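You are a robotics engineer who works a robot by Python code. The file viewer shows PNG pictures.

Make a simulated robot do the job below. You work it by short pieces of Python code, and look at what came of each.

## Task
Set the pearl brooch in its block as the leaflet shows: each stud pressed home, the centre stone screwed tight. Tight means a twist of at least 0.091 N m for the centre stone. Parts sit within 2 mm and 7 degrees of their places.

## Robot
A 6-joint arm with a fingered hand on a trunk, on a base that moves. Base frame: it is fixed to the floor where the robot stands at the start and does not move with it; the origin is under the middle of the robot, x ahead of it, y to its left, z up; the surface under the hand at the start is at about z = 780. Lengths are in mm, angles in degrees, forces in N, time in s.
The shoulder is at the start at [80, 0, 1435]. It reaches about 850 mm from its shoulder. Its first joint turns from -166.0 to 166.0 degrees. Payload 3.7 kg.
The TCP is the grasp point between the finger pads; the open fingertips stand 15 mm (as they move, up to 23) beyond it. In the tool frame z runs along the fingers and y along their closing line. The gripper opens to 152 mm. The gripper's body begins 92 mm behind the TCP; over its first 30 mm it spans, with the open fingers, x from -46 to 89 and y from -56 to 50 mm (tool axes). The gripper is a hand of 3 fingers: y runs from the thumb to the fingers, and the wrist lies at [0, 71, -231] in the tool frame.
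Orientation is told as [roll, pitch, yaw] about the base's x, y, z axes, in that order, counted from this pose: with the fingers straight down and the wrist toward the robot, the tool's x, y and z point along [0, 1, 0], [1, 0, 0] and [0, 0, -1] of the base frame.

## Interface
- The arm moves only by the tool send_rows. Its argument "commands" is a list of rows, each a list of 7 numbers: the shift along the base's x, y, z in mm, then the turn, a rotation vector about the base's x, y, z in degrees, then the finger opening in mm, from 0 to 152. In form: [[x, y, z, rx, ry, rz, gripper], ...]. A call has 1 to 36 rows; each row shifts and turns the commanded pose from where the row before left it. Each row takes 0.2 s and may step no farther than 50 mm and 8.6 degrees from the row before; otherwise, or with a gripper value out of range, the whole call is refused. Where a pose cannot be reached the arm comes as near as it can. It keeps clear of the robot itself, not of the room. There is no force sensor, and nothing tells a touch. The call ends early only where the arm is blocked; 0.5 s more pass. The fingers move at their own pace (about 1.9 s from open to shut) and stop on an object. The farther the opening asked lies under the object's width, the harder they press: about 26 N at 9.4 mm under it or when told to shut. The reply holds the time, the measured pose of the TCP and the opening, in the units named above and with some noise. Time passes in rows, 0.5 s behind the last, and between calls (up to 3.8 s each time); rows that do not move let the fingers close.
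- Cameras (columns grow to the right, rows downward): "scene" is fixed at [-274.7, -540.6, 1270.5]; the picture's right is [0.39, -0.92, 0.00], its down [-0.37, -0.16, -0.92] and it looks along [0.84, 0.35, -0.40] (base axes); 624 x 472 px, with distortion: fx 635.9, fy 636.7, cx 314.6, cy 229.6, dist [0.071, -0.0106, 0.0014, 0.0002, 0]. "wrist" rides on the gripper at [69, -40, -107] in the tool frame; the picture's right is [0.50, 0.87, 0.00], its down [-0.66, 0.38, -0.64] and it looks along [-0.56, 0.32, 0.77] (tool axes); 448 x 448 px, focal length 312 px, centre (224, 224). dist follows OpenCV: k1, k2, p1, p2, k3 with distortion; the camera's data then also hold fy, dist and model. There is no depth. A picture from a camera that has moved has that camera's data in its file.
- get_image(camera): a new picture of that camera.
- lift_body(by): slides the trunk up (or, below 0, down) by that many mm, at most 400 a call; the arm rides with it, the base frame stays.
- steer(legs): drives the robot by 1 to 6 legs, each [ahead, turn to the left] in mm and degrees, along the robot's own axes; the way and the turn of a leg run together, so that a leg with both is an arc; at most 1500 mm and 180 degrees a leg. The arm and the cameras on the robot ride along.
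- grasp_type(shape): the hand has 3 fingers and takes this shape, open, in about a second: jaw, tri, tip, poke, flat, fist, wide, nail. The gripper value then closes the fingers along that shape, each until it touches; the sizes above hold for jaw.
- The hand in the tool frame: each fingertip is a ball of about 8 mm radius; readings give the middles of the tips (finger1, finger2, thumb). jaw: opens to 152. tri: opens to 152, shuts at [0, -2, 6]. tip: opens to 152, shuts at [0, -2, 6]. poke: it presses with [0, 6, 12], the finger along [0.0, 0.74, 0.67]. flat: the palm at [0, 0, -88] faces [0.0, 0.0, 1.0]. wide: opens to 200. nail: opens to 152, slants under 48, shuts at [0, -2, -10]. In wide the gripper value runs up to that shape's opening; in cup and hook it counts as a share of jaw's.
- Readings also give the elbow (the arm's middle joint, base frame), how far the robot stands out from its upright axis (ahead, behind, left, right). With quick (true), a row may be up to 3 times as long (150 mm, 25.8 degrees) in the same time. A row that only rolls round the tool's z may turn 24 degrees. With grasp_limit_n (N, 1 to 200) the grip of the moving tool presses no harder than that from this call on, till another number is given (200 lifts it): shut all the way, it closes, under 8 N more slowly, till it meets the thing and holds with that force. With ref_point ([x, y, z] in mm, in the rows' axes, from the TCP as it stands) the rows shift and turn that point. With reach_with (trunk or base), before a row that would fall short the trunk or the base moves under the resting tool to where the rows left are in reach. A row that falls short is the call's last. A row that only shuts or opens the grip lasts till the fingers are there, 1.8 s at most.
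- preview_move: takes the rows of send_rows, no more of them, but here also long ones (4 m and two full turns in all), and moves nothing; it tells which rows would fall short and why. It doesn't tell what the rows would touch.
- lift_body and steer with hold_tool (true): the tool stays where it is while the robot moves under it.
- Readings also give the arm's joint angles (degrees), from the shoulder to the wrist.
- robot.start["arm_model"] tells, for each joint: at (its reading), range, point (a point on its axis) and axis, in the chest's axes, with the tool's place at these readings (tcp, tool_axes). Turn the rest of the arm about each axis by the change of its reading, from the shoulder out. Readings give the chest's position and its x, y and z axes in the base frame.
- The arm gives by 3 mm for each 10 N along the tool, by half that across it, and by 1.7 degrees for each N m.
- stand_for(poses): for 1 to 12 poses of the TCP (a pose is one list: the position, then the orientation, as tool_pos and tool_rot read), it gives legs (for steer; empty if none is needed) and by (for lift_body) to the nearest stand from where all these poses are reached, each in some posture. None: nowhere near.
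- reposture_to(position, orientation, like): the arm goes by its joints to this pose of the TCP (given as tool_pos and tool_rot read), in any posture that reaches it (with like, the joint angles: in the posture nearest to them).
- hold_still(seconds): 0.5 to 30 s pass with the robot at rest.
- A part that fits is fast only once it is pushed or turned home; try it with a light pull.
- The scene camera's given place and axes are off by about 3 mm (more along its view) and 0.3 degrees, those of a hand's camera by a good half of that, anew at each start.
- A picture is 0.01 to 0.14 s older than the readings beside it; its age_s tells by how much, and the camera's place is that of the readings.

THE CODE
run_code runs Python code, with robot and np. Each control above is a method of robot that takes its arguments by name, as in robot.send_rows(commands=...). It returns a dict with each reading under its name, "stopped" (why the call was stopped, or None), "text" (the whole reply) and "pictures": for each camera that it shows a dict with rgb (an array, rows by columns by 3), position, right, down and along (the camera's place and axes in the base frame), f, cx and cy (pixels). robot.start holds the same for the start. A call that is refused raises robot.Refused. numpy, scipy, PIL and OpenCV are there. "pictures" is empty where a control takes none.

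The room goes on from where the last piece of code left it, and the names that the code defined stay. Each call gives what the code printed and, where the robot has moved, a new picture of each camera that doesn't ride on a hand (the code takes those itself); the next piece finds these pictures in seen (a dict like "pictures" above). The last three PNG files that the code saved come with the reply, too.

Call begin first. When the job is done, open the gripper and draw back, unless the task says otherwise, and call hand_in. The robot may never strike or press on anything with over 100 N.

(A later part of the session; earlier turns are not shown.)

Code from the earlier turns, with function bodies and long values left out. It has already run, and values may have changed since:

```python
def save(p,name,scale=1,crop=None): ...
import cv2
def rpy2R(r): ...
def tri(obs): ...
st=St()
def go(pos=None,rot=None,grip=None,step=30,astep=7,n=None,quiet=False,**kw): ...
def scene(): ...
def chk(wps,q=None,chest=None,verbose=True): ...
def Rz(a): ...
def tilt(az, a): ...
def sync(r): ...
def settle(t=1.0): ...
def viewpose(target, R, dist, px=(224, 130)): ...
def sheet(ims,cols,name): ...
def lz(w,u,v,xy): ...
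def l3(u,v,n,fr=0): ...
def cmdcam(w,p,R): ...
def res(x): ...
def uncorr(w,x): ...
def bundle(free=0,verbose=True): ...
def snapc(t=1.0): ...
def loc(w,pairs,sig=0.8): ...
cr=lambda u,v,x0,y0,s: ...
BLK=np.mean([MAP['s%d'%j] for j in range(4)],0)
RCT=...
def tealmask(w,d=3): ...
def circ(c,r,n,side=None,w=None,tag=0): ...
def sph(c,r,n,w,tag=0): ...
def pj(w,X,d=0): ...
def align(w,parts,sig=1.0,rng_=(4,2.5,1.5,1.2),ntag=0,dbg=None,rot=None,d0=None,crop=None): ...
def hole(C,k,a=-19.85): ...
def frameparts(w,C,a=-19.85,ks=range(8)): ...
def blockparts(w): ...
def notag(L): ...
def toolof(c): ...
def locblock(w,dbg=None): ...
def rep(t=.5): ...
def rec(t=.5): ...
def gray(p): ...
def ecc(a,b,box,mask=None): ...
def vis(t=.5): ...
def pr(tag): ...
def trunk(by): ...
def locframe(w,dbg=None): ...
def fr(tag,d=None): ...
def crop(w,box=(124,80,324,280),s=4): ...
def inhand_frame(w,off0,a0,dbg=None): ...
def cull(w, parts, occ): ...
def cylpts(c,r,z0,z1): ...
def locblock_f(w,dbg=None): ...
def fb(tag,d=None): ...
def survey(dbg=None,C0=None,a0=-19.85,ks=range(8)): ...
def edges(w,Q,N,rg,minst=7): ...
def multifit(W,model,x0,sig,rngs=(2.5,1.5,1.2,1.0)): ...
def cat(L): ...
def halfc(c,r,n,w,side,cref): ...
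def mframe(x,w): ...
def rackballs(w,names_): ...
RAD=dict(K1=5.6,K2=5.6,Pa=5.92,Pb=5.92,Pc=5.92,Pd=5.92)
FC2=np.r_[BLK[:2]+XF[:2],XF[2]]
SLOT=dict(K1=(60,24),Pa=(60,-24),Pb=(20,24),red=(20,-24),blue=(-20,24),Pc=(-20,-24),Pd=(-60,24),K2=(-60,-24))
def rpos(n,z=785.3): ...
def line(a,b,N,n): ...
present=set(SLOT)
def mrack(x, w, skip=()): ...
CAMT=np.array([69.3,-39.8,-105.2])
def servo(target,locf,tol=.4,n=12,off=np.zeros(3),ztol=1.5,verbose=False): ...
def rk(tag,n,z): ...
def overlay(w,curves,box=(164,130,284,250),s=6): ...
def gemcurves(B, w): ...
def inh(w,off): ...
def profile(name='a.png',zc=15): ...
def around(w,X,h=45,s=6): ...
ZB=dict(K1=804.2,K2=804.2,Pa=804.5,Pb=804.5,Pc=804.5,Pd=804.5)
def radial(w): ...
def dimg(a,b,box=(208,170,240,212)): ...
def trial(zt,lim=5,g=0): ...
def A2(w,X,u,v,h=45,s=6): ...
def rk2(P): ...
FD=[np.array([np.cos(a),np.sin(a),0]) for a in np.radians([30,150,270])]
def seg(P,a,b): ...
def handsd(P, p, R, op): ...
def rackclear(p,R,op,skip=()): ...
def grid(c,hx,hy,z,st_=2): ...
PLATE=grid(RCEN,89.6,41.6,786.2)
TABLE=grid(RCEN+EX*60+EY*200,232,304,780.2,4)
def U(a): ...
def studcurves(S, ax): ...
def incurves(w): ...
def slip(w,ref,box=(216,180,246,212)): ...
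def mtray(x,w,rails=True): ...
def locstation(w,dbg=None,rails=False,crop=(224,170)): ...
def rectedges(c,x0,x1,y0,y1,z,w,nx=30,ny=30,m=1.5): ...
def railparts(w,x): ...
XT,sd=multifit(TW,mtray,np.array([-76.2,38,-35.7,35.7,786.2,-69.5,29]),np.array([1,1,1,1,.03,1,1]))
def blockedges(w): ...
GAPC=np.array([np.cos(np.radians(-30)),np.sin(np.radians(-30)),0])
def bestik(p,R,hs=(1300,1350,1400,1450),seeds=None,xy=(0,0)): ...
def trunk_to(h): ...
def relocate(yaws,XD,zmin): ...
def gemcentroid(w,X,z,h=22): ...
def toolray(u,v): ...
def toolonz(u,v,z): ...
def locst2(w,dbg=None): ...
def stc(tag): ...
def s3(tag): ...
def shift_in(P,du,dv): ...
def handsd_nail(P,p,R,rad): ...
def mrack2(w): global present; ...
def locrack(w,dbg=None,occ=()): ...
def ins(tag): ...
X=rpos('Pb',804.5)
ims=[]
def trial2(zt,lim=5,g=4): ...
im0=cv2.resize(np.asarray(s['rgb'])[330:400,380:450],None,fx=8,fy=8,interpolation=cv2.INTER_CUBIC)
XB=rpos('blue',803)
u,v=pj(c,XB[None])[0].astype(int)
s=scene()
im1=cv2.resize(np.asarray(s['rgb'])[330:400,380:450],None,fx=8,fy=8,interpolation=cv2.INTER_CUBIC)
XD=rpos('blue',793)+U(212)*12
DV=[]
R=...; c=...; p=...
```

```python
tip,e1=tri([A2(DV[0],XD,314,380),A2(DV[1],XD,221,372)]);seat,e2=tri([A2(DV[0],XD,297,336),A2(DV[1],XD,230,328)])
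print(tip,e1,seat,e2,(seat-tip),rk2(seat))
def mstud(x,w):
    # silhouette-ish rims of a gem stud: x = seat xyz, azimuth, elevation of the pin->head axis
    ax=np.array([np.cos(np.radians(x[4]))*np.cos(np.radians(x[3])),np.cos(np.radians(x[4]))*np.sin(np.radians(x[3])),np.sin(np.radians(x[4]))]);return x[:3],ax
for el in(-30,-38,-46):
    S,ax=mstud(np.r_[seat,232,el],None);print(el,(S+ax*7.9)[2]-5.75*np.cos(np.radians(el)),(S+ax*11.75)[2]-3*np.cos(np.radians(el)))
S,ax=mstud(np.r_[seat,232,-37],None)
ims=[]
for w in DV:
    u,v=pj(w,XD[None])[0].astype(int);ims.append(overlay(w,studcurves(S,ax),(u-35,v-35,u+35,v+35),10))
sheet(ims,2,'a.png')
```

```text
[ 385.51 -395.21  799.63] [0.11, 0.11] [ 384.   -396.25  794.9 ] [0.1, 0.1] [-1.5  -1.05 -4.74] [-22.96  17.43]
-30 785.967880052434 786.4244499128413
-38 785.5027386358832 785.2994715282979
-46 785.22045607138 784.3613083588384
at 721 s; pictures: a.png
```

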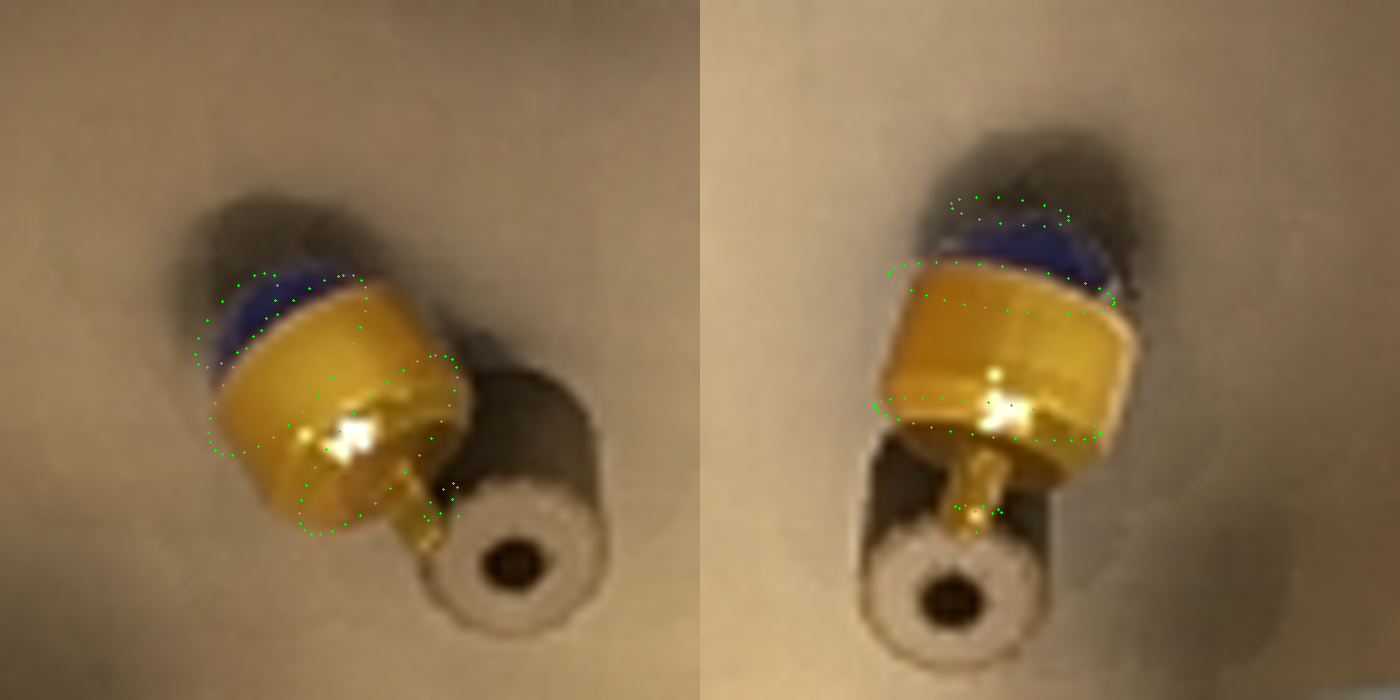

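```python
def A3(w,u,v):
    c=pj(w,XD[None])[0].astype(int);return (w,c[0]-35+(u+.5)/10-.5,c[1]-35+(v+.5)/10-.5)
seat,e2=tri([A3(DV[0],394,475),A3(DV[1],303,455)]);rim,e3=tri([A3(DV[0],294,342),A3(DV[1],325,300)]);tip,e1=tri([A3(DV[0],424,535),A3(DV[1],270,515)])
print(seat,e2,rim,e3,tip,e1);ax=rim-tip;ax/=np.linalg.norm(ax);print(np.linalg.norm(rim-seat),np.degrees(np.arctan2(ax[1],ax[0])),np.degrees(np.arcsin(ax[2])))
S=((seat+ax*0)+(rim-ax*7.9))/2
el=np.arcsin(ax[2]);print(S,(S+ax*7.9)[2]-5.75*np.cos(el),(S+ax*11.75)[2]-3*np.cos(el))
ims=[]
for w in DV:
    u,v=pj(w,XD[None])[0].astype(int);ims.append(overlay(w,studcurves(S,ax),(u-35,v-35,u+35,v+35),10))
sheet(ims,2,'a.png');print(rk2(S+ax*5),(S+ax*5))
```

```text
[ 382.97 -396.36  797.47] [0.29, 0.29] [ 378.93 -400.48  790.67] [0.35, 0.35] [ 385.49 -395.27  799.5 ] [0.27, 0.27]
8.916390702307446 -141.58073548232804 -46.45899403180974
[ 383.08 -396.73  796.93] 787.2450368760572 786.3486451974716
[-25.48  13.75] [ 380.38 -398.87  793.31]
at 721 s; pictures: a.png
```

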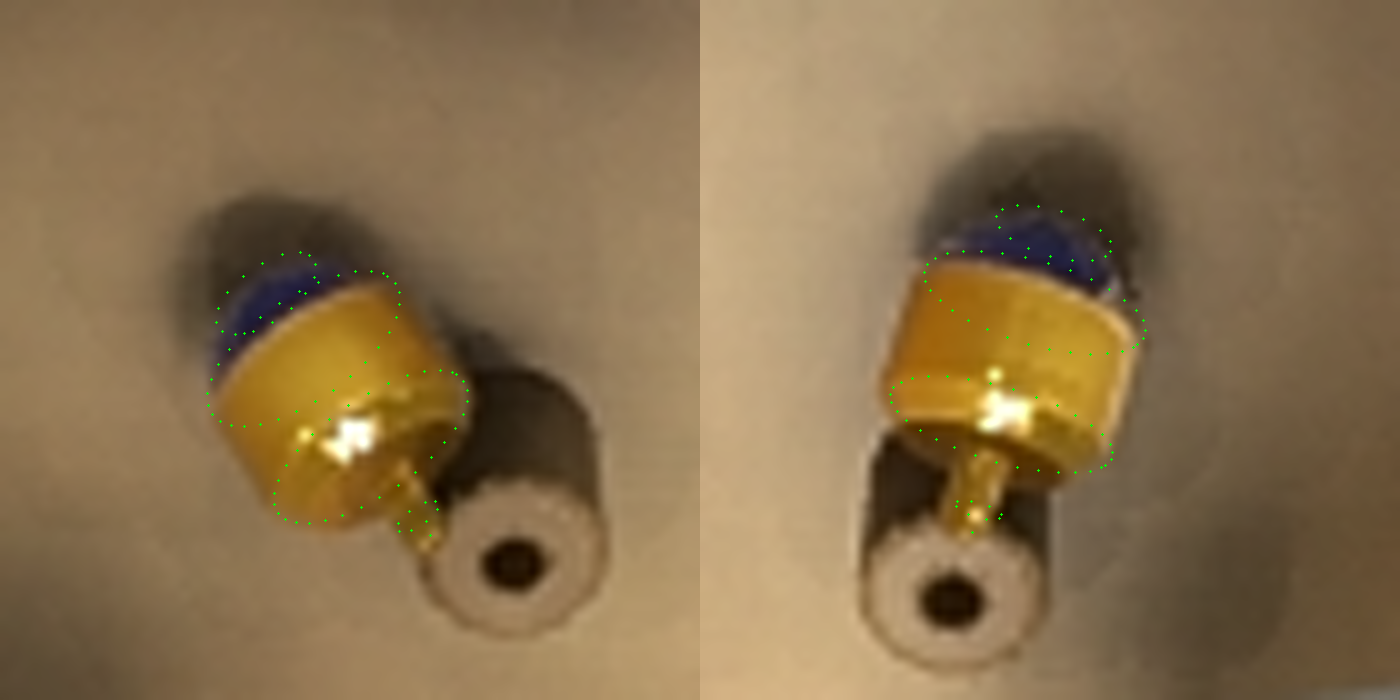

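```python
BLUE_S,BLUE_AX=S.copy(),ax.copy()
def handsd_nail(P,p,R,rad):
    Q=(np.atleast_2d(P)-p)@R;out=[];rad=np.ones(3)*rad
    for d,r_ in zip(FD,rad):
        F=np.c_[Q@d,Q@np.cross([0,0,1],d),Q[:,2]]
        j0=np.array([r_+2,0,-8]);j1=np.array([r_+22,0,-13]);j2=np.array([r_*.7+47,0,-43]);j3=np.array([38,0,-100.])
        body=np.maximum(seg(F,j0,j1)-10,F[:,2]+2.3)
        q=np.abs(F-[r_,0,-3.3])-[6.5,6,1];nail=np.linalg.norm(np.maximum(q,0),axis=1)+np.minimum(q.max(1),0)
        out.append(np.minimum.reduce([body,nail,seg(F,j1,j2)-9.5,seg(F,j2,j3)-12]))
    out.append(np.linalg.norm(Q-(CAMT-RCT[:,2]*12),axis=1)-22)
    out.append(np.maximum(np.hypot(Q[:,0],Q[:,1])-54,np.abs(Q[:,2]+118)-28))
    return np.array(out).T
def fib(n):
    i=np.arange(n)+.5;z=1-2*i/n;a=i*2.39996;return np.c_[np.sqrt(1-z*z)*np.cos(a),np.sqrt(1-z*z)*np.sin(a),z]
SPH=fib(120)
def studpts(n,seatp):
    if n in RAD: return seatp+[0,0,RAD[n]+.6]+SPH*RAD[n]
    return np.concatenate([circ(seatp+[0,0,h],r,20)[0] for h,r in[(1.7,5.75),(5,5.75),(7.9,5.75),(9.8,4.4),(11.75,3),(11.75,1)]])
def tubepts(n): return np.concatenate([circ(rpos(n,z),4.86,14)[0] for z in(788,791,794.5,798)])
BLOCKP=np.r_[grid(BLK,45,45,808,3),circ(np.r_[BLK[:2],809.8],33.2,90)[0],circ(np.r_[BLK[:2],809.8],30.2,90)[0]]
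FRAMEP=np.concatenate([circ(hole(FC2,k,-19.81),r,20)[0] for k in range(8) for r in(6.3,3)]+[circ(np.r_[FC2[:2],z],r,24)[0] for z,r in[(816,6.8),(819.5,6.8),(822.6,6.8),(822.6,4),(826,2.15),(826.9,1.4)]])
SET={}
def obstacles(skip=()):
    O={}
    for n in SLOT:
        if n in skip: continue
        O[n]=np.r_[tubepts(n),studpts(n,rpos(n,798))] if n in present else tubepts(n)
    O['plate']=PLATE;O['block']=BLOCKP;O['frame']=FRAMEP;O['table']=TABLE
    for k,n in SET.items(): O['set%d'%k]=studpts(n,hole(FC2,k,-19.81))
    if LOOSE is not None: O['loose']=LOOSE
    return O
LOOSE=BLUE_S+BLUE_AX*4+SPH*8
def clear(p,R,rad,skip=(),shape='nail',O=None,lim=8):
    O=O or obstacles(skip);f=(lambda P:handsd_nail(P,p,R,rad)) if shape=='nail' else (lambda P:handsd(P,p,R,(rad-8)*2))
    d={k:float(np.round(f(P).min(),1)) for k,P in O.items() if k not in skip}
    return {k:v for k,v in sorted(d.items(),key=lambda kv:kv[1]) if v<lim}
X=rpos('red',798)
for yaw in(62,66,70,74,78): print(yaw,clear(X+[0,0,.5],rpy2R([0,0,yaw]),18,['red']),clear(X+[0,0,.5],rpy2R([0,0,yaw]),11.5,['red']))
Hr=hole(FC2,0,-19.81)
for yaw in(40,48,56): print('place',yaw,clear(Hr+[0,0,.5],rpy2R([0,0,yaw]),17),bestik(Hr,rpy2R([0,0,yaw]),(1270,1300,1330)))
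print(bestik(X,rpy2R([0,0,70]),(1270,1300,1330)),st.last['chest position'])
```

```text
62 {'Pa': 0.2} {'Pa': 1.0}
66 {'Pa': 2.5, 'Pc': 7.2} {'Pa': 3.2, 'Pc': 7.6}
70 {'Pa': 4.7, 'Pc': 5.0} {'Pa': 5.3, 'Pc': 5.4}
74 {'Pc': 2.7, 'Pa': 6.9} {'Pc': 3.3, 'Pa': 7.4}
78 {'Pc': 0.5} {'Pc': 1.1}
place 40 {'frame': 2.8, 'block': 6.4} [(1270, [31, 36, 68, -41, -113, -84], np.float64(0.0)), (1300, [31, 35, 63, -40, -109, -80], np.float64(0.0)), (1330, [31, 36, 55, -39, -103, -76], np.float64(0.0))]
place 48 {'frame': 1.8, 'block': 6.4} [(1270, [30, 34, 72, -42, -110, -92], np.float64(0.0)), (1300, [30, 33, 66, -41, -105, -87], np.float64(0.0)), (1330, [30, 34, 60, -40, -100, -83], np.float64(0.0))]
place 56 {'frame': -0.7, 'block': 6.4} [(1270, [30, 32, 75, -42, -106, -98], np.float64(0.0)), (1300, [30, 31, 70, -41, -101, -94], np.float64(0.0)), (1330, [30, 31, 64, -40, -96, -90], np.float64(0.0))]
[(1270, [47, 43, 51, -36, -76, -114], np.float64(0.0)), (1300, [47, 44, 42, -37, -70, -109], np.float64(0.0)), (1330, [47, 48, 27, -41, -61, -101], np.float64(0.0))] [0.2, -0.6, 1324.1]
at 721 s; pictures: none, as the robot has not moved
```

```python
go([405,-430,850],[0,0,70],grip=20,quiet=True);trunk_to(1300)
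X=rpos('red',798);SIN=np.array([0,0,.5])
go(X+[0,0,35],[0,0,70],quiet=True);go(X+[0,0,16],step=10,quiet=True)
c,e=servo(X+[0,0,14],locrack,off=SIN,tol=.35)
def seatin(c,X):
    p,R=toolof(c);return R.T@(X-p)
trunk(-(14-e[2]));c1=locrack(snapc(.5));print(seatin(c1,X))
go(grip=3,grasp_limit_n=5,quiet=True);settle(1);c2=locrack(snapc(.5));B_in=seatin(c2,X);print(B_in,c2['op'],radial(c2),c2['tips'][:,2])
bx3=(184,170,264,260)
ims=[overlay(c,gemcurves(X,c),bx3,7) for c in(c1,c2)]
trunk(2.5);w=snapc(2);ims.append(overlay(w,gemcurves(inh(w,B_in),w),bx3,7));sheet(ims,3,'a.png')
```

```text
trunk [0.4, -0.9, 1301.3] tool moved [0.1 0.  0.2] None [46.2, 38.6, 0.0, 63.7, -35.5, -83.7, -118.2] [247.2, -174.0, 1062.5]
servo 5 err [ 0.25 -0.22  0.01] n 224 med 0.24 sd [0.05 0.05 0.08] 
[ 0.5  -0.32  0.5 ]
[ 0.44 -0.37  0.53] 9.4 [12.43 11.6  11.5 ] [-11.  -10.6 -10.8]
at 737 s; pictures: scene, a.png
```

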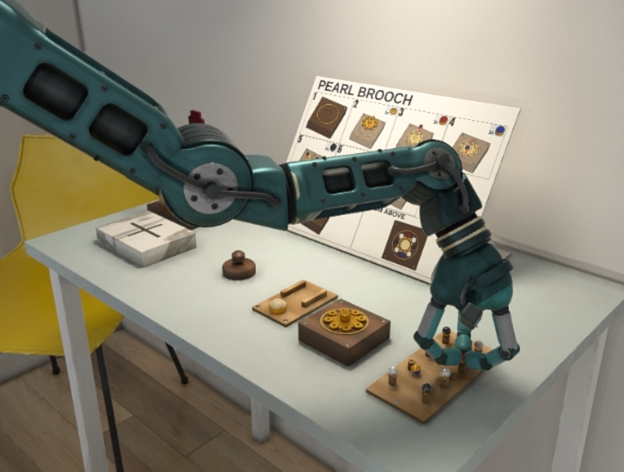

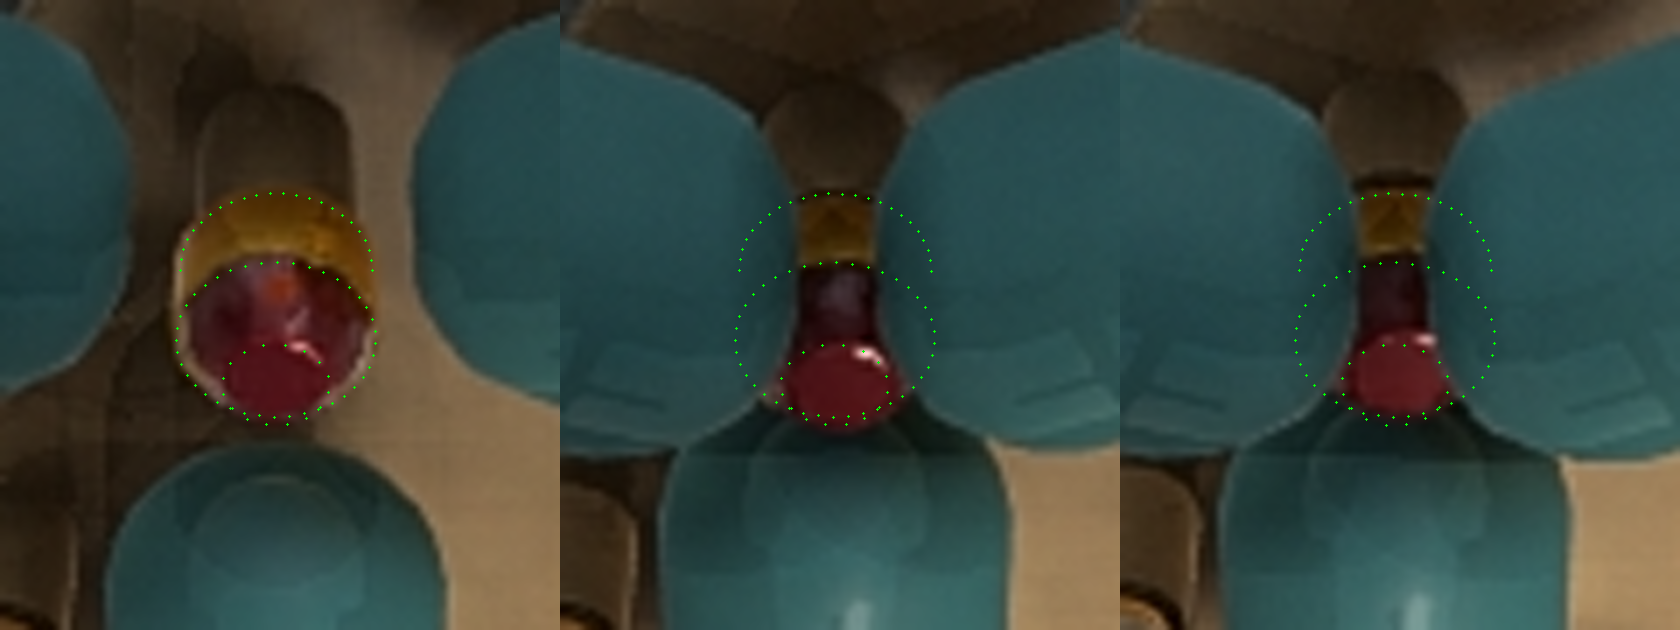

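```python
trunk(6);w=snapc(1);ims=[overlay(w,gemcurves(inh(w,B_in),w),bx3,7)];print(w['tips'][:,2],radial(w))
trunk(12)
for d in [(4,0,0),(-4,4,0),(0,-4,0)]*2: go(st.pos+d,n=2,quiet=True)
w=snapc(1);ims.append(overlay(w,gemcurves(inh(w,B_in),w),bx3,7));print(w['tips'][:,2],radial(w))
present.discard('red');sheet(ims,2,'a.png')
```

```text
[-11.2  -9.7 -10.8] [11.65 11.87 11.5 ]
[-11.2  -9.7 -10.8] [11.65 11.87 11.5 ]
at 746 s; pictures: scene, a.png
```

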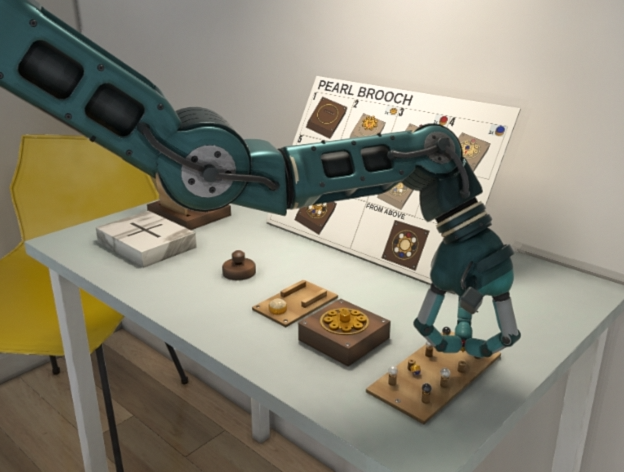

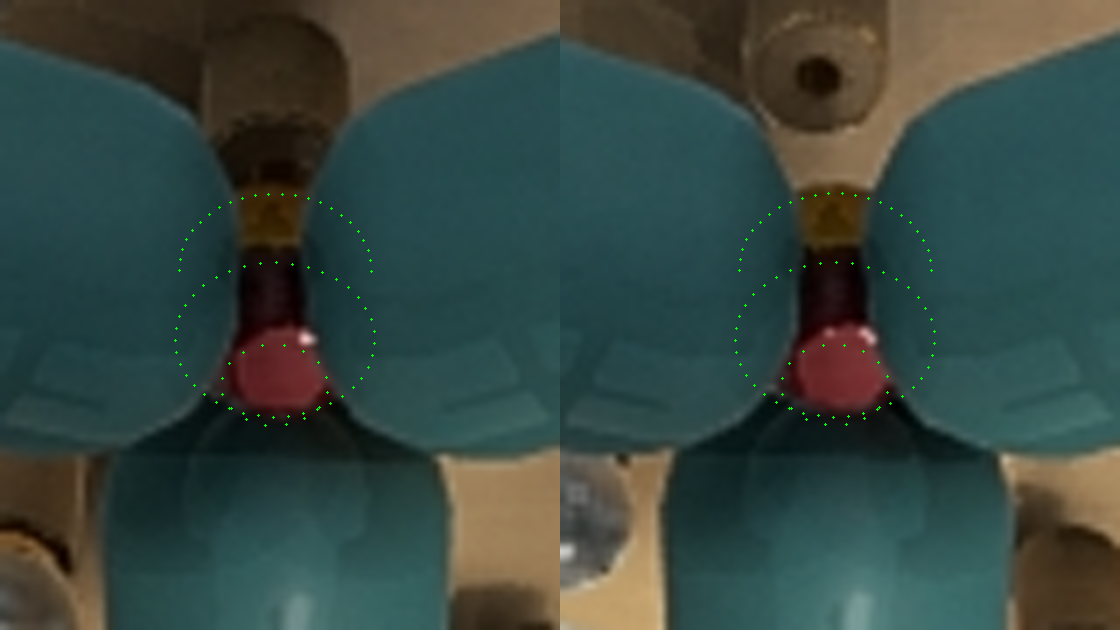

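```python
B_in=B_in+GAPC*.3+[0,0,1.0];print(B_in)
def hk(k): return hole(FC2,k,-19.81)
def locb(w,dbg=None,held=None):
    L=[mtray(XT,w)]+blockedges(w)+[p_[:2] for p_ in blockparts(w)];P,N=cat(L)
    occ=[studpts(n,hk(k)) for k,n in SET.items()]+[cylpts(FC2,6.8,811,822.6),cylpts(FC2,2.2,822,827)]
    if held is not None: occ.append(inh(w,held)+[0,0,4]+SPH*8)
    cups=[cylpts(hk(k),6.3,808.3,813.4) for k in range(8)]
    parts=cull(w,[(P,N,np.zeros(len(P)))],occ+cups)
    F=[]
    for k in range(8):
        F+=[halfc(hk(k)-[0,0,.11],6.17,20,w,1,hk(k))]
        if k not in SET: F+=[circ(hk(k),2.07,14)[:2]]
    P,N=cat(F);parts+=cull(w,[(P,N,np.zeros(len(P)))],occ)
    return align(w,parts,dbg=dbg,crop=(224,190),rng_=(6,4,2.5,1.5,1.2))
Rr_=rpy2R([0,0,42]);Hr=hk(0);pr_=Hr-Rr_@B_in
trunk(10)
wp=[([420,-420,845],[0,0,65]),(pr_+[0,0,30],Rr_)]
if chk(wp)<1:
    for p_,r_ in wp: go(p_,r_,step=10,astep=4,quiet=True)
    lf=lambda w,dbg=None:locb(w,dbg,B_in)
    c,e=servo(Hr+[0,0,22],lf,off=B_in,tol=.8,n=4)
    go(st.pos+e+[0,0,-13],step=4,quiet=True)
    c,e=servo(Hr+[0,0,8],lf,off=B_in,tol=.3,n=14,ztol=1.2)
    dbg=[];c=lf(snapc(.5),dbg);sheet([dbg[0],overlay(c,gemcurves(inh(c,B_in),c)+[circ(Hr,2.1,12)[0]],(184,170,264,250),9)],2,'a.png')
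```

```text
[ 0.7  -0.52  1.53]
[ 420. -420.  845.] [ 0.  0. 65.] q [  44.   41.    0.   55.  -38.  -83. -109.] worst 0.0
[ 449. -295.  845.] [ 0.  0. 42.] q [  30.   35.    0.   66.  -41. -110.  -84.] worst 0.0
servo 4 err [-0.31 -1.08 -0.68] n 422 med 0.29 sd [0.03 0.02 0.05] 
servo 2 err [0.19 0.12 0.06] n 332 med 0.31 sd [0.03 0.02 0.05]
at 759 s; pictures: scene, a.png
```

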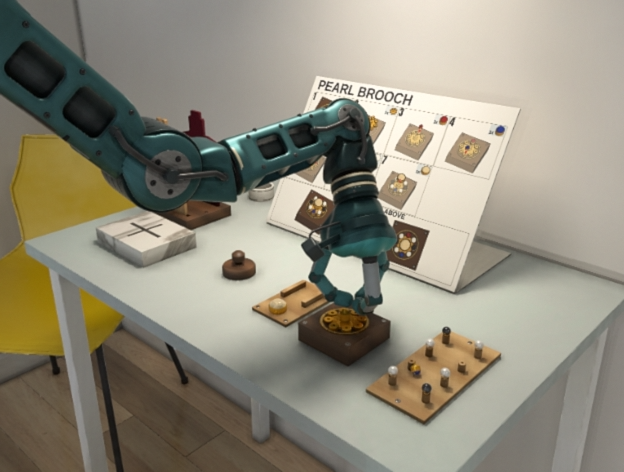

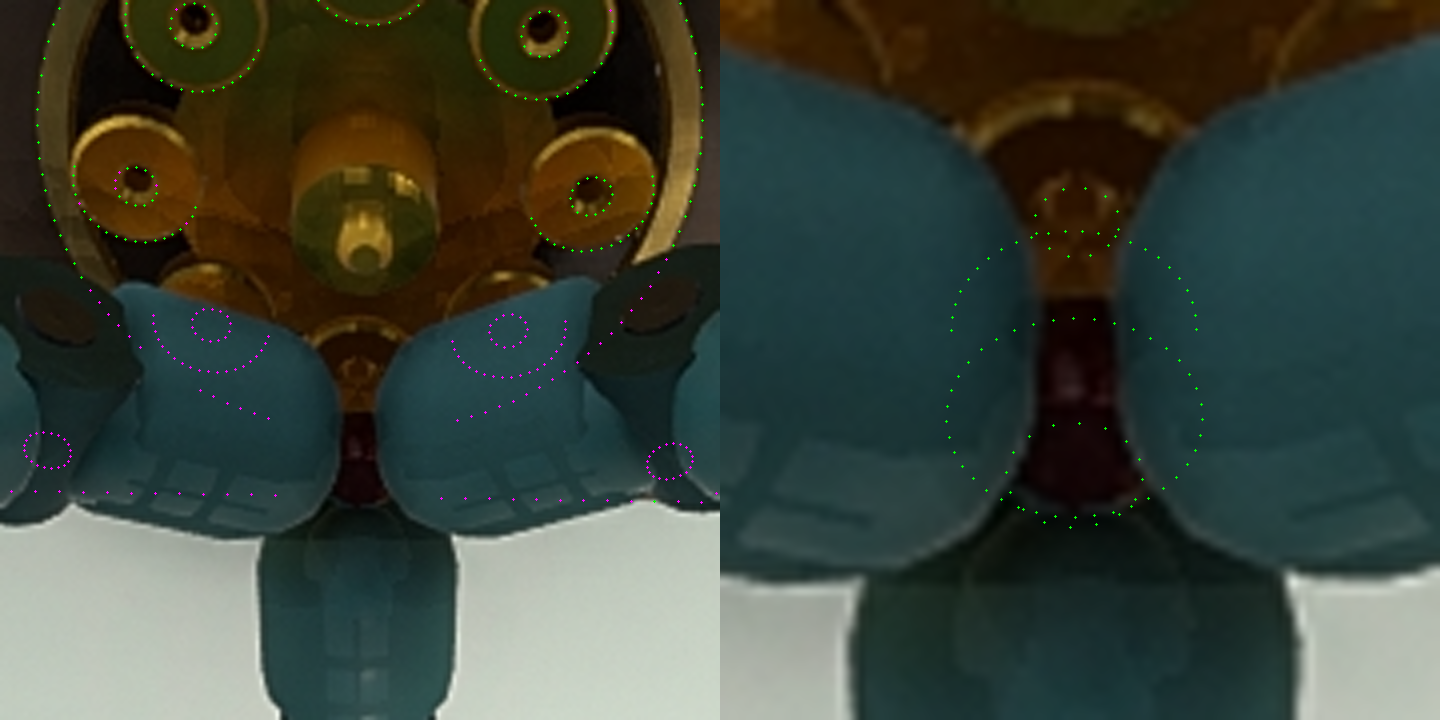

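```python
B_in=B_in+[0,0,1.4];bx4=(194,170,254,245);ims=[]
def ib(tag,H):
    c=lf(snapc(.5));p,R=toolof(c);d=p+R@B_in-H;print(tag,'seat-hole',d,'vis-cmd',p-st.pos,c['op'],radial(c),c['tips'][:,2],c['n'])
    ims.append(overlay(c,gemcurves(inh(c,B_in),c),bx4,6));return c,d,(p-st.pos)[2]
c,d,b0=ib('hover',Hr)
for by in [-2,-1.5,-1.5,-1.5]:
    trunk(by);c,d,b=ib(by,Hr)
    if b-b0>1.3: break
sheet(ims,5,'a.png')
```

```text
hover seat-hole [-0.2  -0.12  6.48] vis-cmd [ 0.24 -0.98 -0.23] 7.1 [11.73 11.87 10.7 ] [-9.1 -9.7 -9.4] 331
-2 seat-hole [-0.18 -0.18  4.39] vis-cmd [ 0.26 -1.04 -0.32] 7.4 [11.73 11.87 10.7 ] [-9.1 -9.7 -9.4] 324
-1.5 seat-hole [-0.28 -0.23  2.97] vis-cmd [ 0.16 -1.08 -0.24] 7.3 [11.73 11.87 10.7 ] [-9.1 -9.7 -9.4] 324
-1.5 seat-hole [-0.36 -0.21  1.98] vis-cmd [ 0.08 -1.06  0.27] 6.9 [12.23 11.87 10.7 ] [-10.9  -9.7  -9.4] 307
-1.5 seat-hole [-0.33 -0.35 -0.1 ] vis-cmd [ 0.11 -1.21 -0.31] 6.9 [12.23 11.87 10.7 ] [-10.9  -9.7  -9.4] 310
at 765 s; pictures: scene, a.png
```

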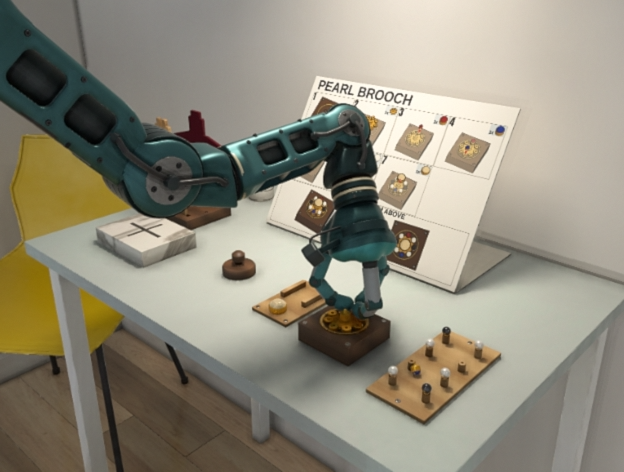

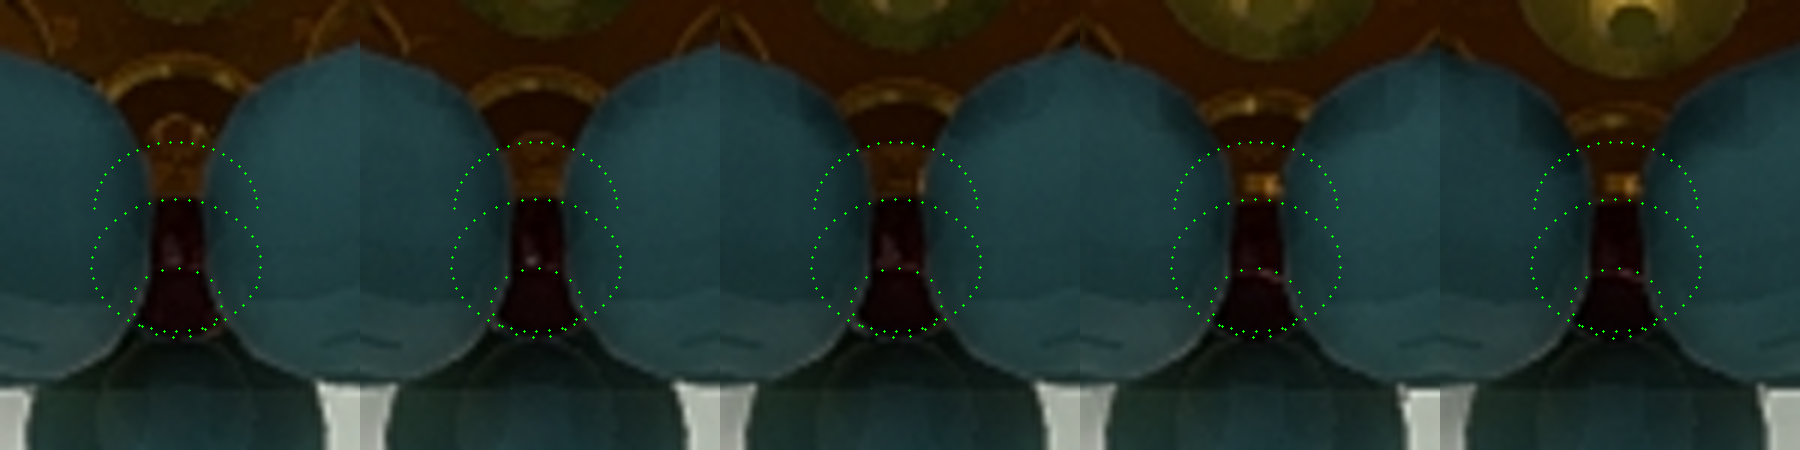

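```python
ims=[]
trunk(-1.5);c,d,b=ib('press1',Hr);trunk(-1.5);c,d,b=ib('press2',Hr)
trunk(3);c,d,b=ib('back',Hr);trunk(1.5);c,d,b=ib('pull1',Hr);trunk(1);c,d,b=ib('pull2',Hr)
sheet(ims,5,'a.png')
```

```text
press1 seat-hole [-0.14  0.17 -0.78] vis-cmd [ 0.3  -0.67  0.51] 7.4 [12.23 11.87 10.7 ] [-10.9  -9.7  -9.4] 316
press2 seat-hole [-0.15  0.14 -1.1 ] vis-cmd [ 0.29 -0.7   1.69] 7.7 [12.23 11.87 10.7 ] [-10.9  -9.7  -9.4] 317
back seat-hole [-0.42  0.16 -0.27] vis-cmd [ 0.02 -0.69 -0.49] 7.3 [12.23 11.87 10.7 ] [-10.9  -9.7  -9.4] 319
pull1 seat-hole [-0.13 -0.06  1.48] vis-cmd [ 0.31 -0.91 -0.23] 7.2 [12.23 11.87 10.7 ] [-10.9  -9.7  -9.4] 280
pull2 seat-hole [ 0.09 -0.28  2.19] vis-cmd [ 0.53 -1.13 -0.53] 7.1 [12.23 11.87 10.7 ] [-10.9  -9.7  -9.4] 265
at 772 s; pictures: scene, a.png
```

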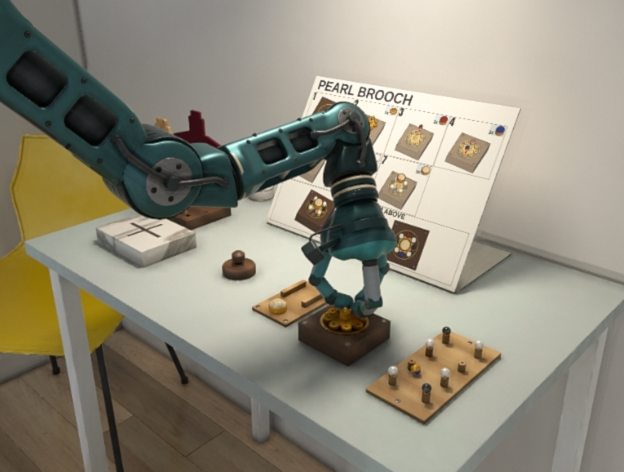

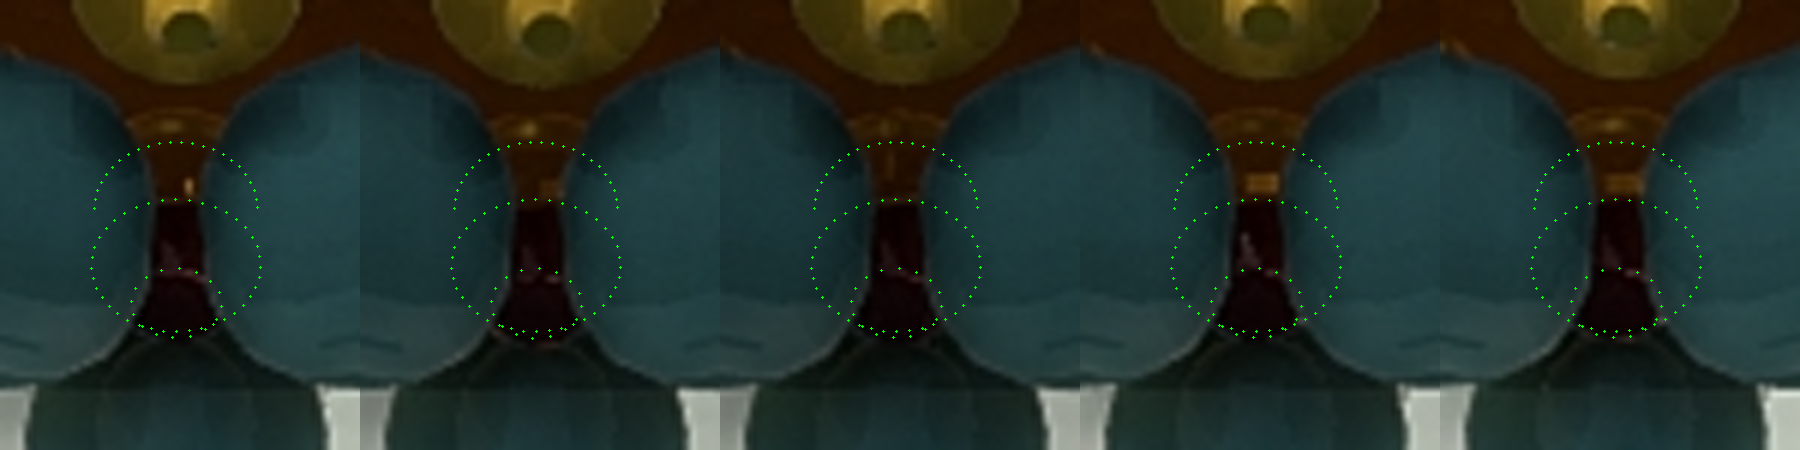

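```python
ims=[]
trunk(-3.5);c,d,b=ib('down',Hr)
go(grip=19,quiet=True);trunk(25);SET[0]='red'
def refit(views,show=True):
    global FC2,FANG
    def m(x,w):
        L=[]
        for k in range(8):
            h=np.r_[BLK[:2]+x[:2],x[2]]+22.59*Rz(x[3]+45*k)[:,0];hr=hk(k)
            if k not in SET: L+=[halfc(h-[0,0,.11],6.17,24,w,1,hr),circ(h,2.07,16)]
        return cat(L)
    x0=np.r_[FC2[:2]-BLK[:2],813.4,FANG]
    x,sd=multifit(views,m,x0,np.array([1,1,.3,2]),rngs=(3,2,1.5,1.2));print('frame',x,sd);FC2=np.r_[BLK[:2]+x[:2],813.4];FANG=x[3];return x
FANG=-19.81
def hk(k): return hole(FC2,k,FANG)
def locblk(w,dbg=None):
    L=[mtray(XT,w)]+blockedges(w)+[p_[:2] for p_ in blockparts(w)];P,N=cat(L)
    occ=[studpts(n,hk(k)) for k,n in SET.items()]+[cylpts(FC2,6.8,811,827)]+[cylpts(hk(k),6.3,808.3,813.4) for k in range(8)]
    return align(w,cull(w,[(P,N,np.zeros(len(P)))],occ),dbg=dbg,crop=(224,190),rng_=(6,4,2.5,1.5,1.2))
def look(specs,tgt=None,dist=160):
    out=[];O=obstacles();rad=st.grip/2+8
    for yaw,t,az in specs:
        R=tilt(az,t)@rpy2R([0,0,yaw]);p=viewpose(np.r_[BLK[:2],815] if tgt is None else tgt,R,dist,(224,150))
        while clear(p,R,rad,O=O,shape=SHAPE,lim=9): p[2]+=3
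        if chk([(p,R)],verbose=False)>1: print('skip');continue
        up=max(p[2],st.pos[2])+12
        go(np.r_[st.pos[:2],up],quiet=True);go(np.r_[p[:2],up],R,quiet=True);go(p,quiet=True);out.append(locblk(snapc(1)))
    return out
SHAPE='nail';go(grip=46,quiet=True)
BV=look([(50,0,0),(118,0,0),(118,35,58)]);refit(BV)
sheet([around(w,hk(0)+[0,0,3],30,9) for w in BV],3,'a.png')
sheet([overlay(w,gemcurves(hk(0),w),tuple(np.r_[pj(w,hk(0)[None])[0]-25,pj(w,hk(0)[None])[0]+25].astype(int)),10) for w in BV[-1:]],1,'b.png')
```

```text
down seat-hole [-0.29 -0.27 -0.63] vis-cmd [ 0.15 -1.12  0.16] 7.1 [12.23 11.87 10.7 ] [-10.9  -9.7  -9.4] 318
frame [  0.15  -0.69 813.38 -19.98] [0.02 0.02 0.03 0.04]
at 788 s; pictures: scene, a.png, b.png
```

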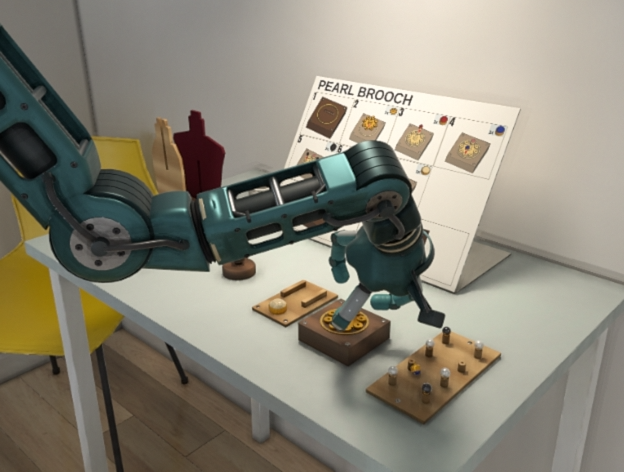

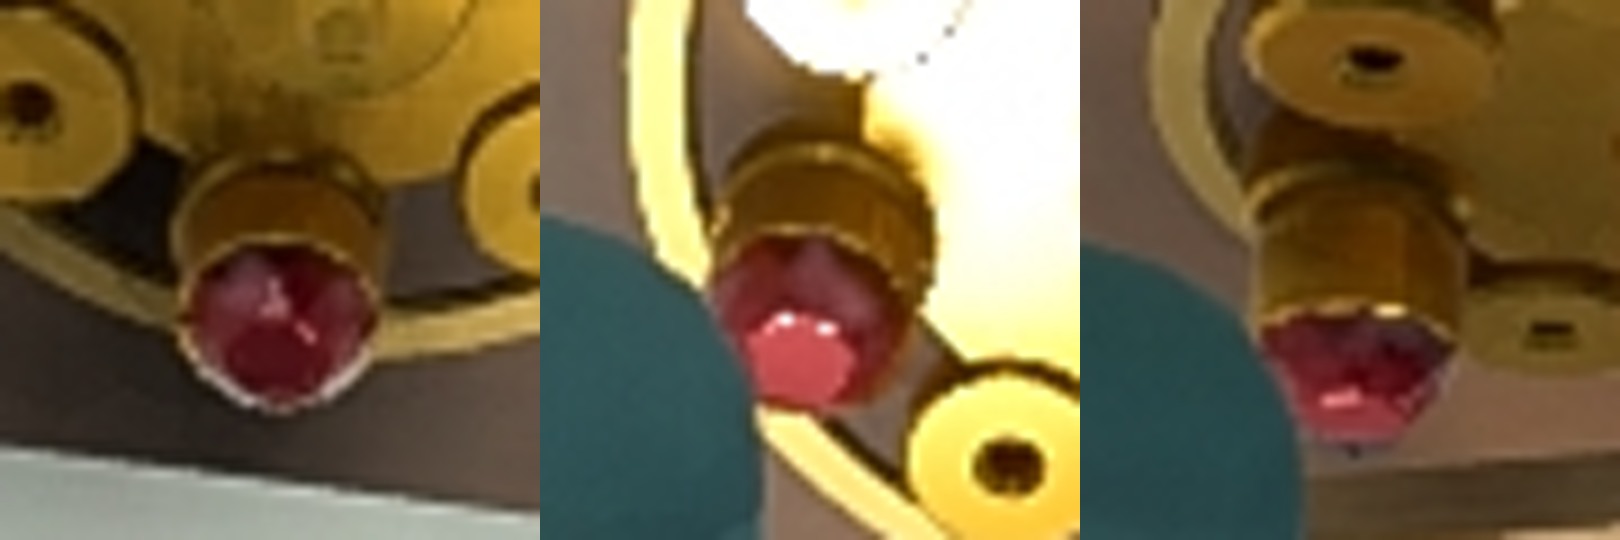

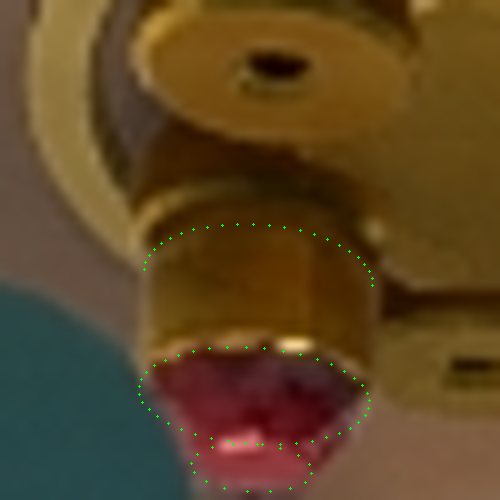

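```python
def topress(k,top,yaw,t=0,az=0,depth=5.5):
    R=tilt(az,t)@rpy2R([0,0,yaw]);off=np.array([0,0,-2.3]);T=hk(k)+[0,0,top];p=T-R@off
    print('clear',clear(p-[0,0,1],R,7,skip=['set%d'%k],lim=4))
    up=max(p[2]+25,st.pos[2]+10);go(np.r_[st.pos[:2],up],quiet=True);go(np.r_[p[:2],up],R,grip=0,quiet=True,grasp_limit_n=20);go(p+[0,0,10],step=8,quiet=True)
    c,e=servo(T+[0,0,7],locb,off=off,tol=.6,n=6)
    b0=None
    for by in [-(7-e[2]-1),-2.5,-2,-2,-2,-2]:
        trunk(by);c=locb(snapc(.5));p,R=toolof(c);b=(p-st.pos)[2];b0=b if b0 is None else b0
        print(p+R@off-T,'defl',round(b-b0,2),c['tips'][:,2],radial(c))
        if b-b0>depth-1.5 or (p+R@off-T)[2]<-3.5: break
    trunk(22);return c
c=topress(0,11.75,42);save(c,'a.png',3,(124,120,324,300))
```

```text
clear {}
servo 6 err [-0.42 -0.29 -0.71] n 373 med 0.32 sd [0.03 0.02 0.05] 
[0.09 0.38 0.71] defl 0.0 [ -8.6  -9.2 -10.2] [5.85 6.35 6.1 ]
[0.06 0.4  0.35] defl 2.14 [ -8.6  -9.2 -10.2] [5.85 6.35 6.1 ]
[0.07 0.36 0.17] defl 3.96 [ -8.6  -9.2 -10.2] [5.85 6.35 6.1 ]
[ 0.13  0.35 -0.13] defl 5.66 [ -8.6 -10.3 -10.2] [5.85 6.8  6.1 ]
at 803 s; pictures: scene, a.png
```

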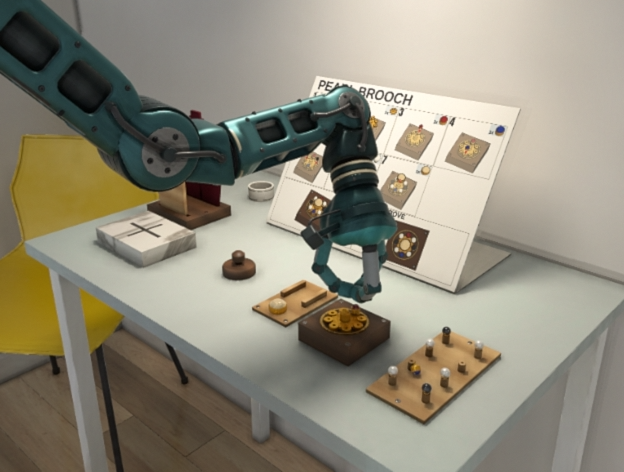

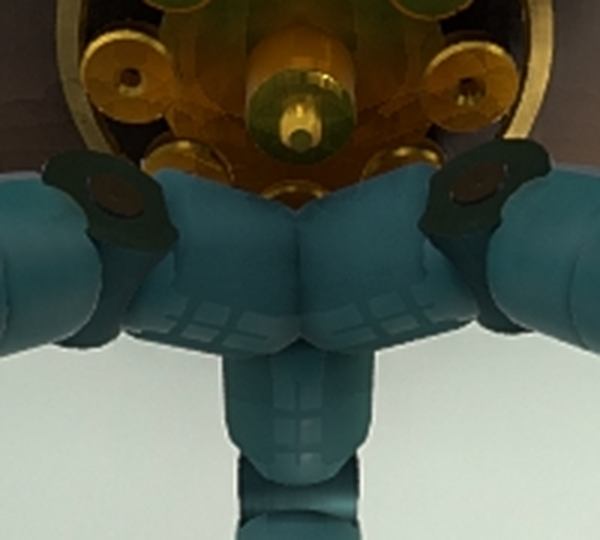

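```python
LOOSE=None;O=obstacles();O={k:v for k,v in O.items() if k not in('table','block','frame','set0')}
O['plate']=PLATE[np.hypot(*(PLATE-BLUE_S)[:,:2].T)<60]
Cb=BLUE_S+BLUE_AX*4.8;res=[]
for shape,zp in(('nail',-8.5),('jaw',8.5)):
  for gap in list(range(8,70,6))+list(range(188,250,6)):
    for t in(-10,0,10,20):
        R=tilt(gap+180,t)@rpy2R([0,0,gap-120]);p=Cb-R@(GAPC*7+[0,0,zp])
        f=(lambda P,r:handsd_nail(P,p,R,r)) if shape=='nail' else (lambda P,r:handsd(P,p,R,(r-8)*2)+2)
        up=max(0,-f(O['plate'],17).min());p=p+[0,0,up]
        d={k:round(float(min(f(P,17).min(),f(P,14)[:,[0,2]].min())),1) for k,P in O.items() if k!='plate'}
        k=min(d,key=d.get);res.append((d[k],shape,gap,t,round(up,1),sorted(d.items(),key=lambda x:x[1])[:3]))
for r in sorted([r for r in res if r[4]<2.5],key=lambda r:-r[0])[:14]: print(r)
```

```text
(3.4, 'jaw', 44, 0, np.float64(1.8), [('blue', 3.4), ('K2', 4.6), ('Pd', 4.8)])
(2.0, 'jaw', 50, 0, np.float64(1.8), [('Pd', 2.0), ('blue', 2.6), ('Pc', 5.3)])
(1.8, 'jaw', 242, 0, np.float64(1.8), [('blue', 1.8), ('Pd', 4.0), ('Pb', 17.3)])
(1.6, 'jaw', 38, 0, np.float64(1.8), [('K2', 1.6), ('blue', 3.0), ('Pd', 7.2)])
(1.2, 'jaw', 236, 0, np.float64(1.8), [('Pd', 1.2), ('blue', 1.8), ('Pc', 16.7)])
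(0.7, 'nail', 242, 0, 0, [('blue', 0.7), ('Pd', 1.5), ('red', 7.5)])
(0.7, 'jaw', 248, 0, np.float64(1.8), [('blue', 0.7), ('Pd', 6.6), ('Pb', 14.2)])
(0.5, 'nail', 242, 10, np.float64(1.1), [('blue', 0.5), ('Pd', 1.7), ('red', 4.9)])
(0.4, 'jaw', 20, 0, np.float64(1.8), [('blue', 0.4), ('K2', 0.5), ('Pd', 12.7)])
(-0.3, 'nail', 248, 0, 0, [('blue', -0.3), ('Pd', 4.2), ('K2', 9.5)])
(-0.5, 'nail', 248, 10, np.float64(1.1), [('blue', -0.5), ('Pd', 4.4), ('K2', 6.7)])
(-0.6, 'jaw', 32, 0, np.float64(1.8), [('K2', -0.6), ('blue', 2.2), ('Pd', 9.1)])
(-0.7, 'jaw', 14, 0, np.float64(1.8), [('blue', -0.7), ('K2', 3.2), ('Pc', 12.1)])
(-0.8, 'jaw', 56, 0, np.float64(1.8), [('Pd', -0.8), ('blue', 1.7), ('Pc', 2.1)])
at 803 s; pictures: none, as the robot has not moved
```

```python
Cb=BLUE_S+BLUE_AX*3.5
for yaw in(42,44,46):
    R=rpy2R([0,0,yaw]);p=Cb-U(yaw)*7;p[2]=786.2+16.9
    print(yaw,clear(p,R,15.5,shape='jaw',skip=['plate']),clear(p,R,11,shape='jaw',skip=['plate']))
Rb=rpy2R([0,0,44]);pb=Cb-U(44)*7;pb[2]=786.2+16.9
go(st.pos+[0,0,25],quiet=True);go([400,-370,880],Rb,quiet=True)
r=robot.grasp_type(shape='jaw');SHAPE='jaw';st.grip=152;go(grip=15,quiet=True,grasp_limit_n=5)
print(st.last['chest position'],bestik(pb,Rb,(1290,1310)))
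go(pb+[0,0,60],quiet=True);go(pb+[0,0,30],step=10,quiet=True)
lr=lambda w,dbg=None:locrack(w,dbg,occ=[BLUE_S+BLUE_AX*4+SPH*9])
c,e=servo(pb+[0,0,28],lr,tol=.35)
ims=[]
for zt in [14,7,3]:
    p,R=toolof(c);trunk(pb[2]+zt-p[2]);c=lr(snapc(.5));p,R=toolof(c);print(p-pb,p-st.pos)
    ims.append(overlay(c,studcurves(BLUE_S,BLUE_AX)+[sph(rpos(n,ZB[n]),RAD[n],40,c)[0] for n in('Pd','K2','Pc')],(114,40,334,260),3))
sheet(ims,3,'a.png')
```

```text
42 {'blue': 1.5, 'K2': 2.7, 'table': 3.4, 'Pd': 4.5, 'Pb': 6.6, 'Pc': 7.6} {'blue': 0.4, 'table': 3.4, 'Pd': 4.3, 'K2': 5.7}
44 {'blue': 1.2, 'table': 3.4, 'Pd': 3.5, 'K2': 3.7, 'Pb': 5.8, 'Pc': 6.7} {'blue': 0.2, 'table': 3.4, 'Pd': 3.5, 'K2': 6.4, 'Pc': 7.0}
46 {'blue': 0.9, 'Pd': 2.6, 'table': 3.4, 'K2': 4.8, 'Pb': 5.0, 'Pc': 5.6} {'blue': 0.0, 'Pd': 2.7, 'table': 3.4, 'Pc': 5.8, 'K2': 7.3}
[-0.1, -0.1, 1340.1] [(1290, [46, 37, 60, -40, -96, -94], np.float64(0.0)), (1310, [46, 37, 55, -40, -92, -91], np.float64(0.0))]
servo 12 err [-0.16 -0.4  -0.67] n 302 med 0.18 sd [0.04 0.03 0.08] 
[ 0.11  0.58 13.26] [-0.14 -0.66 -1.32]
[0.12 0.37 7.07] [-0.13 -0.87 -1.25]
[0.06 0.29 3.02] [-0.19 -0.95 -1.23]
at 827 s; pictures: scene, a.png
```

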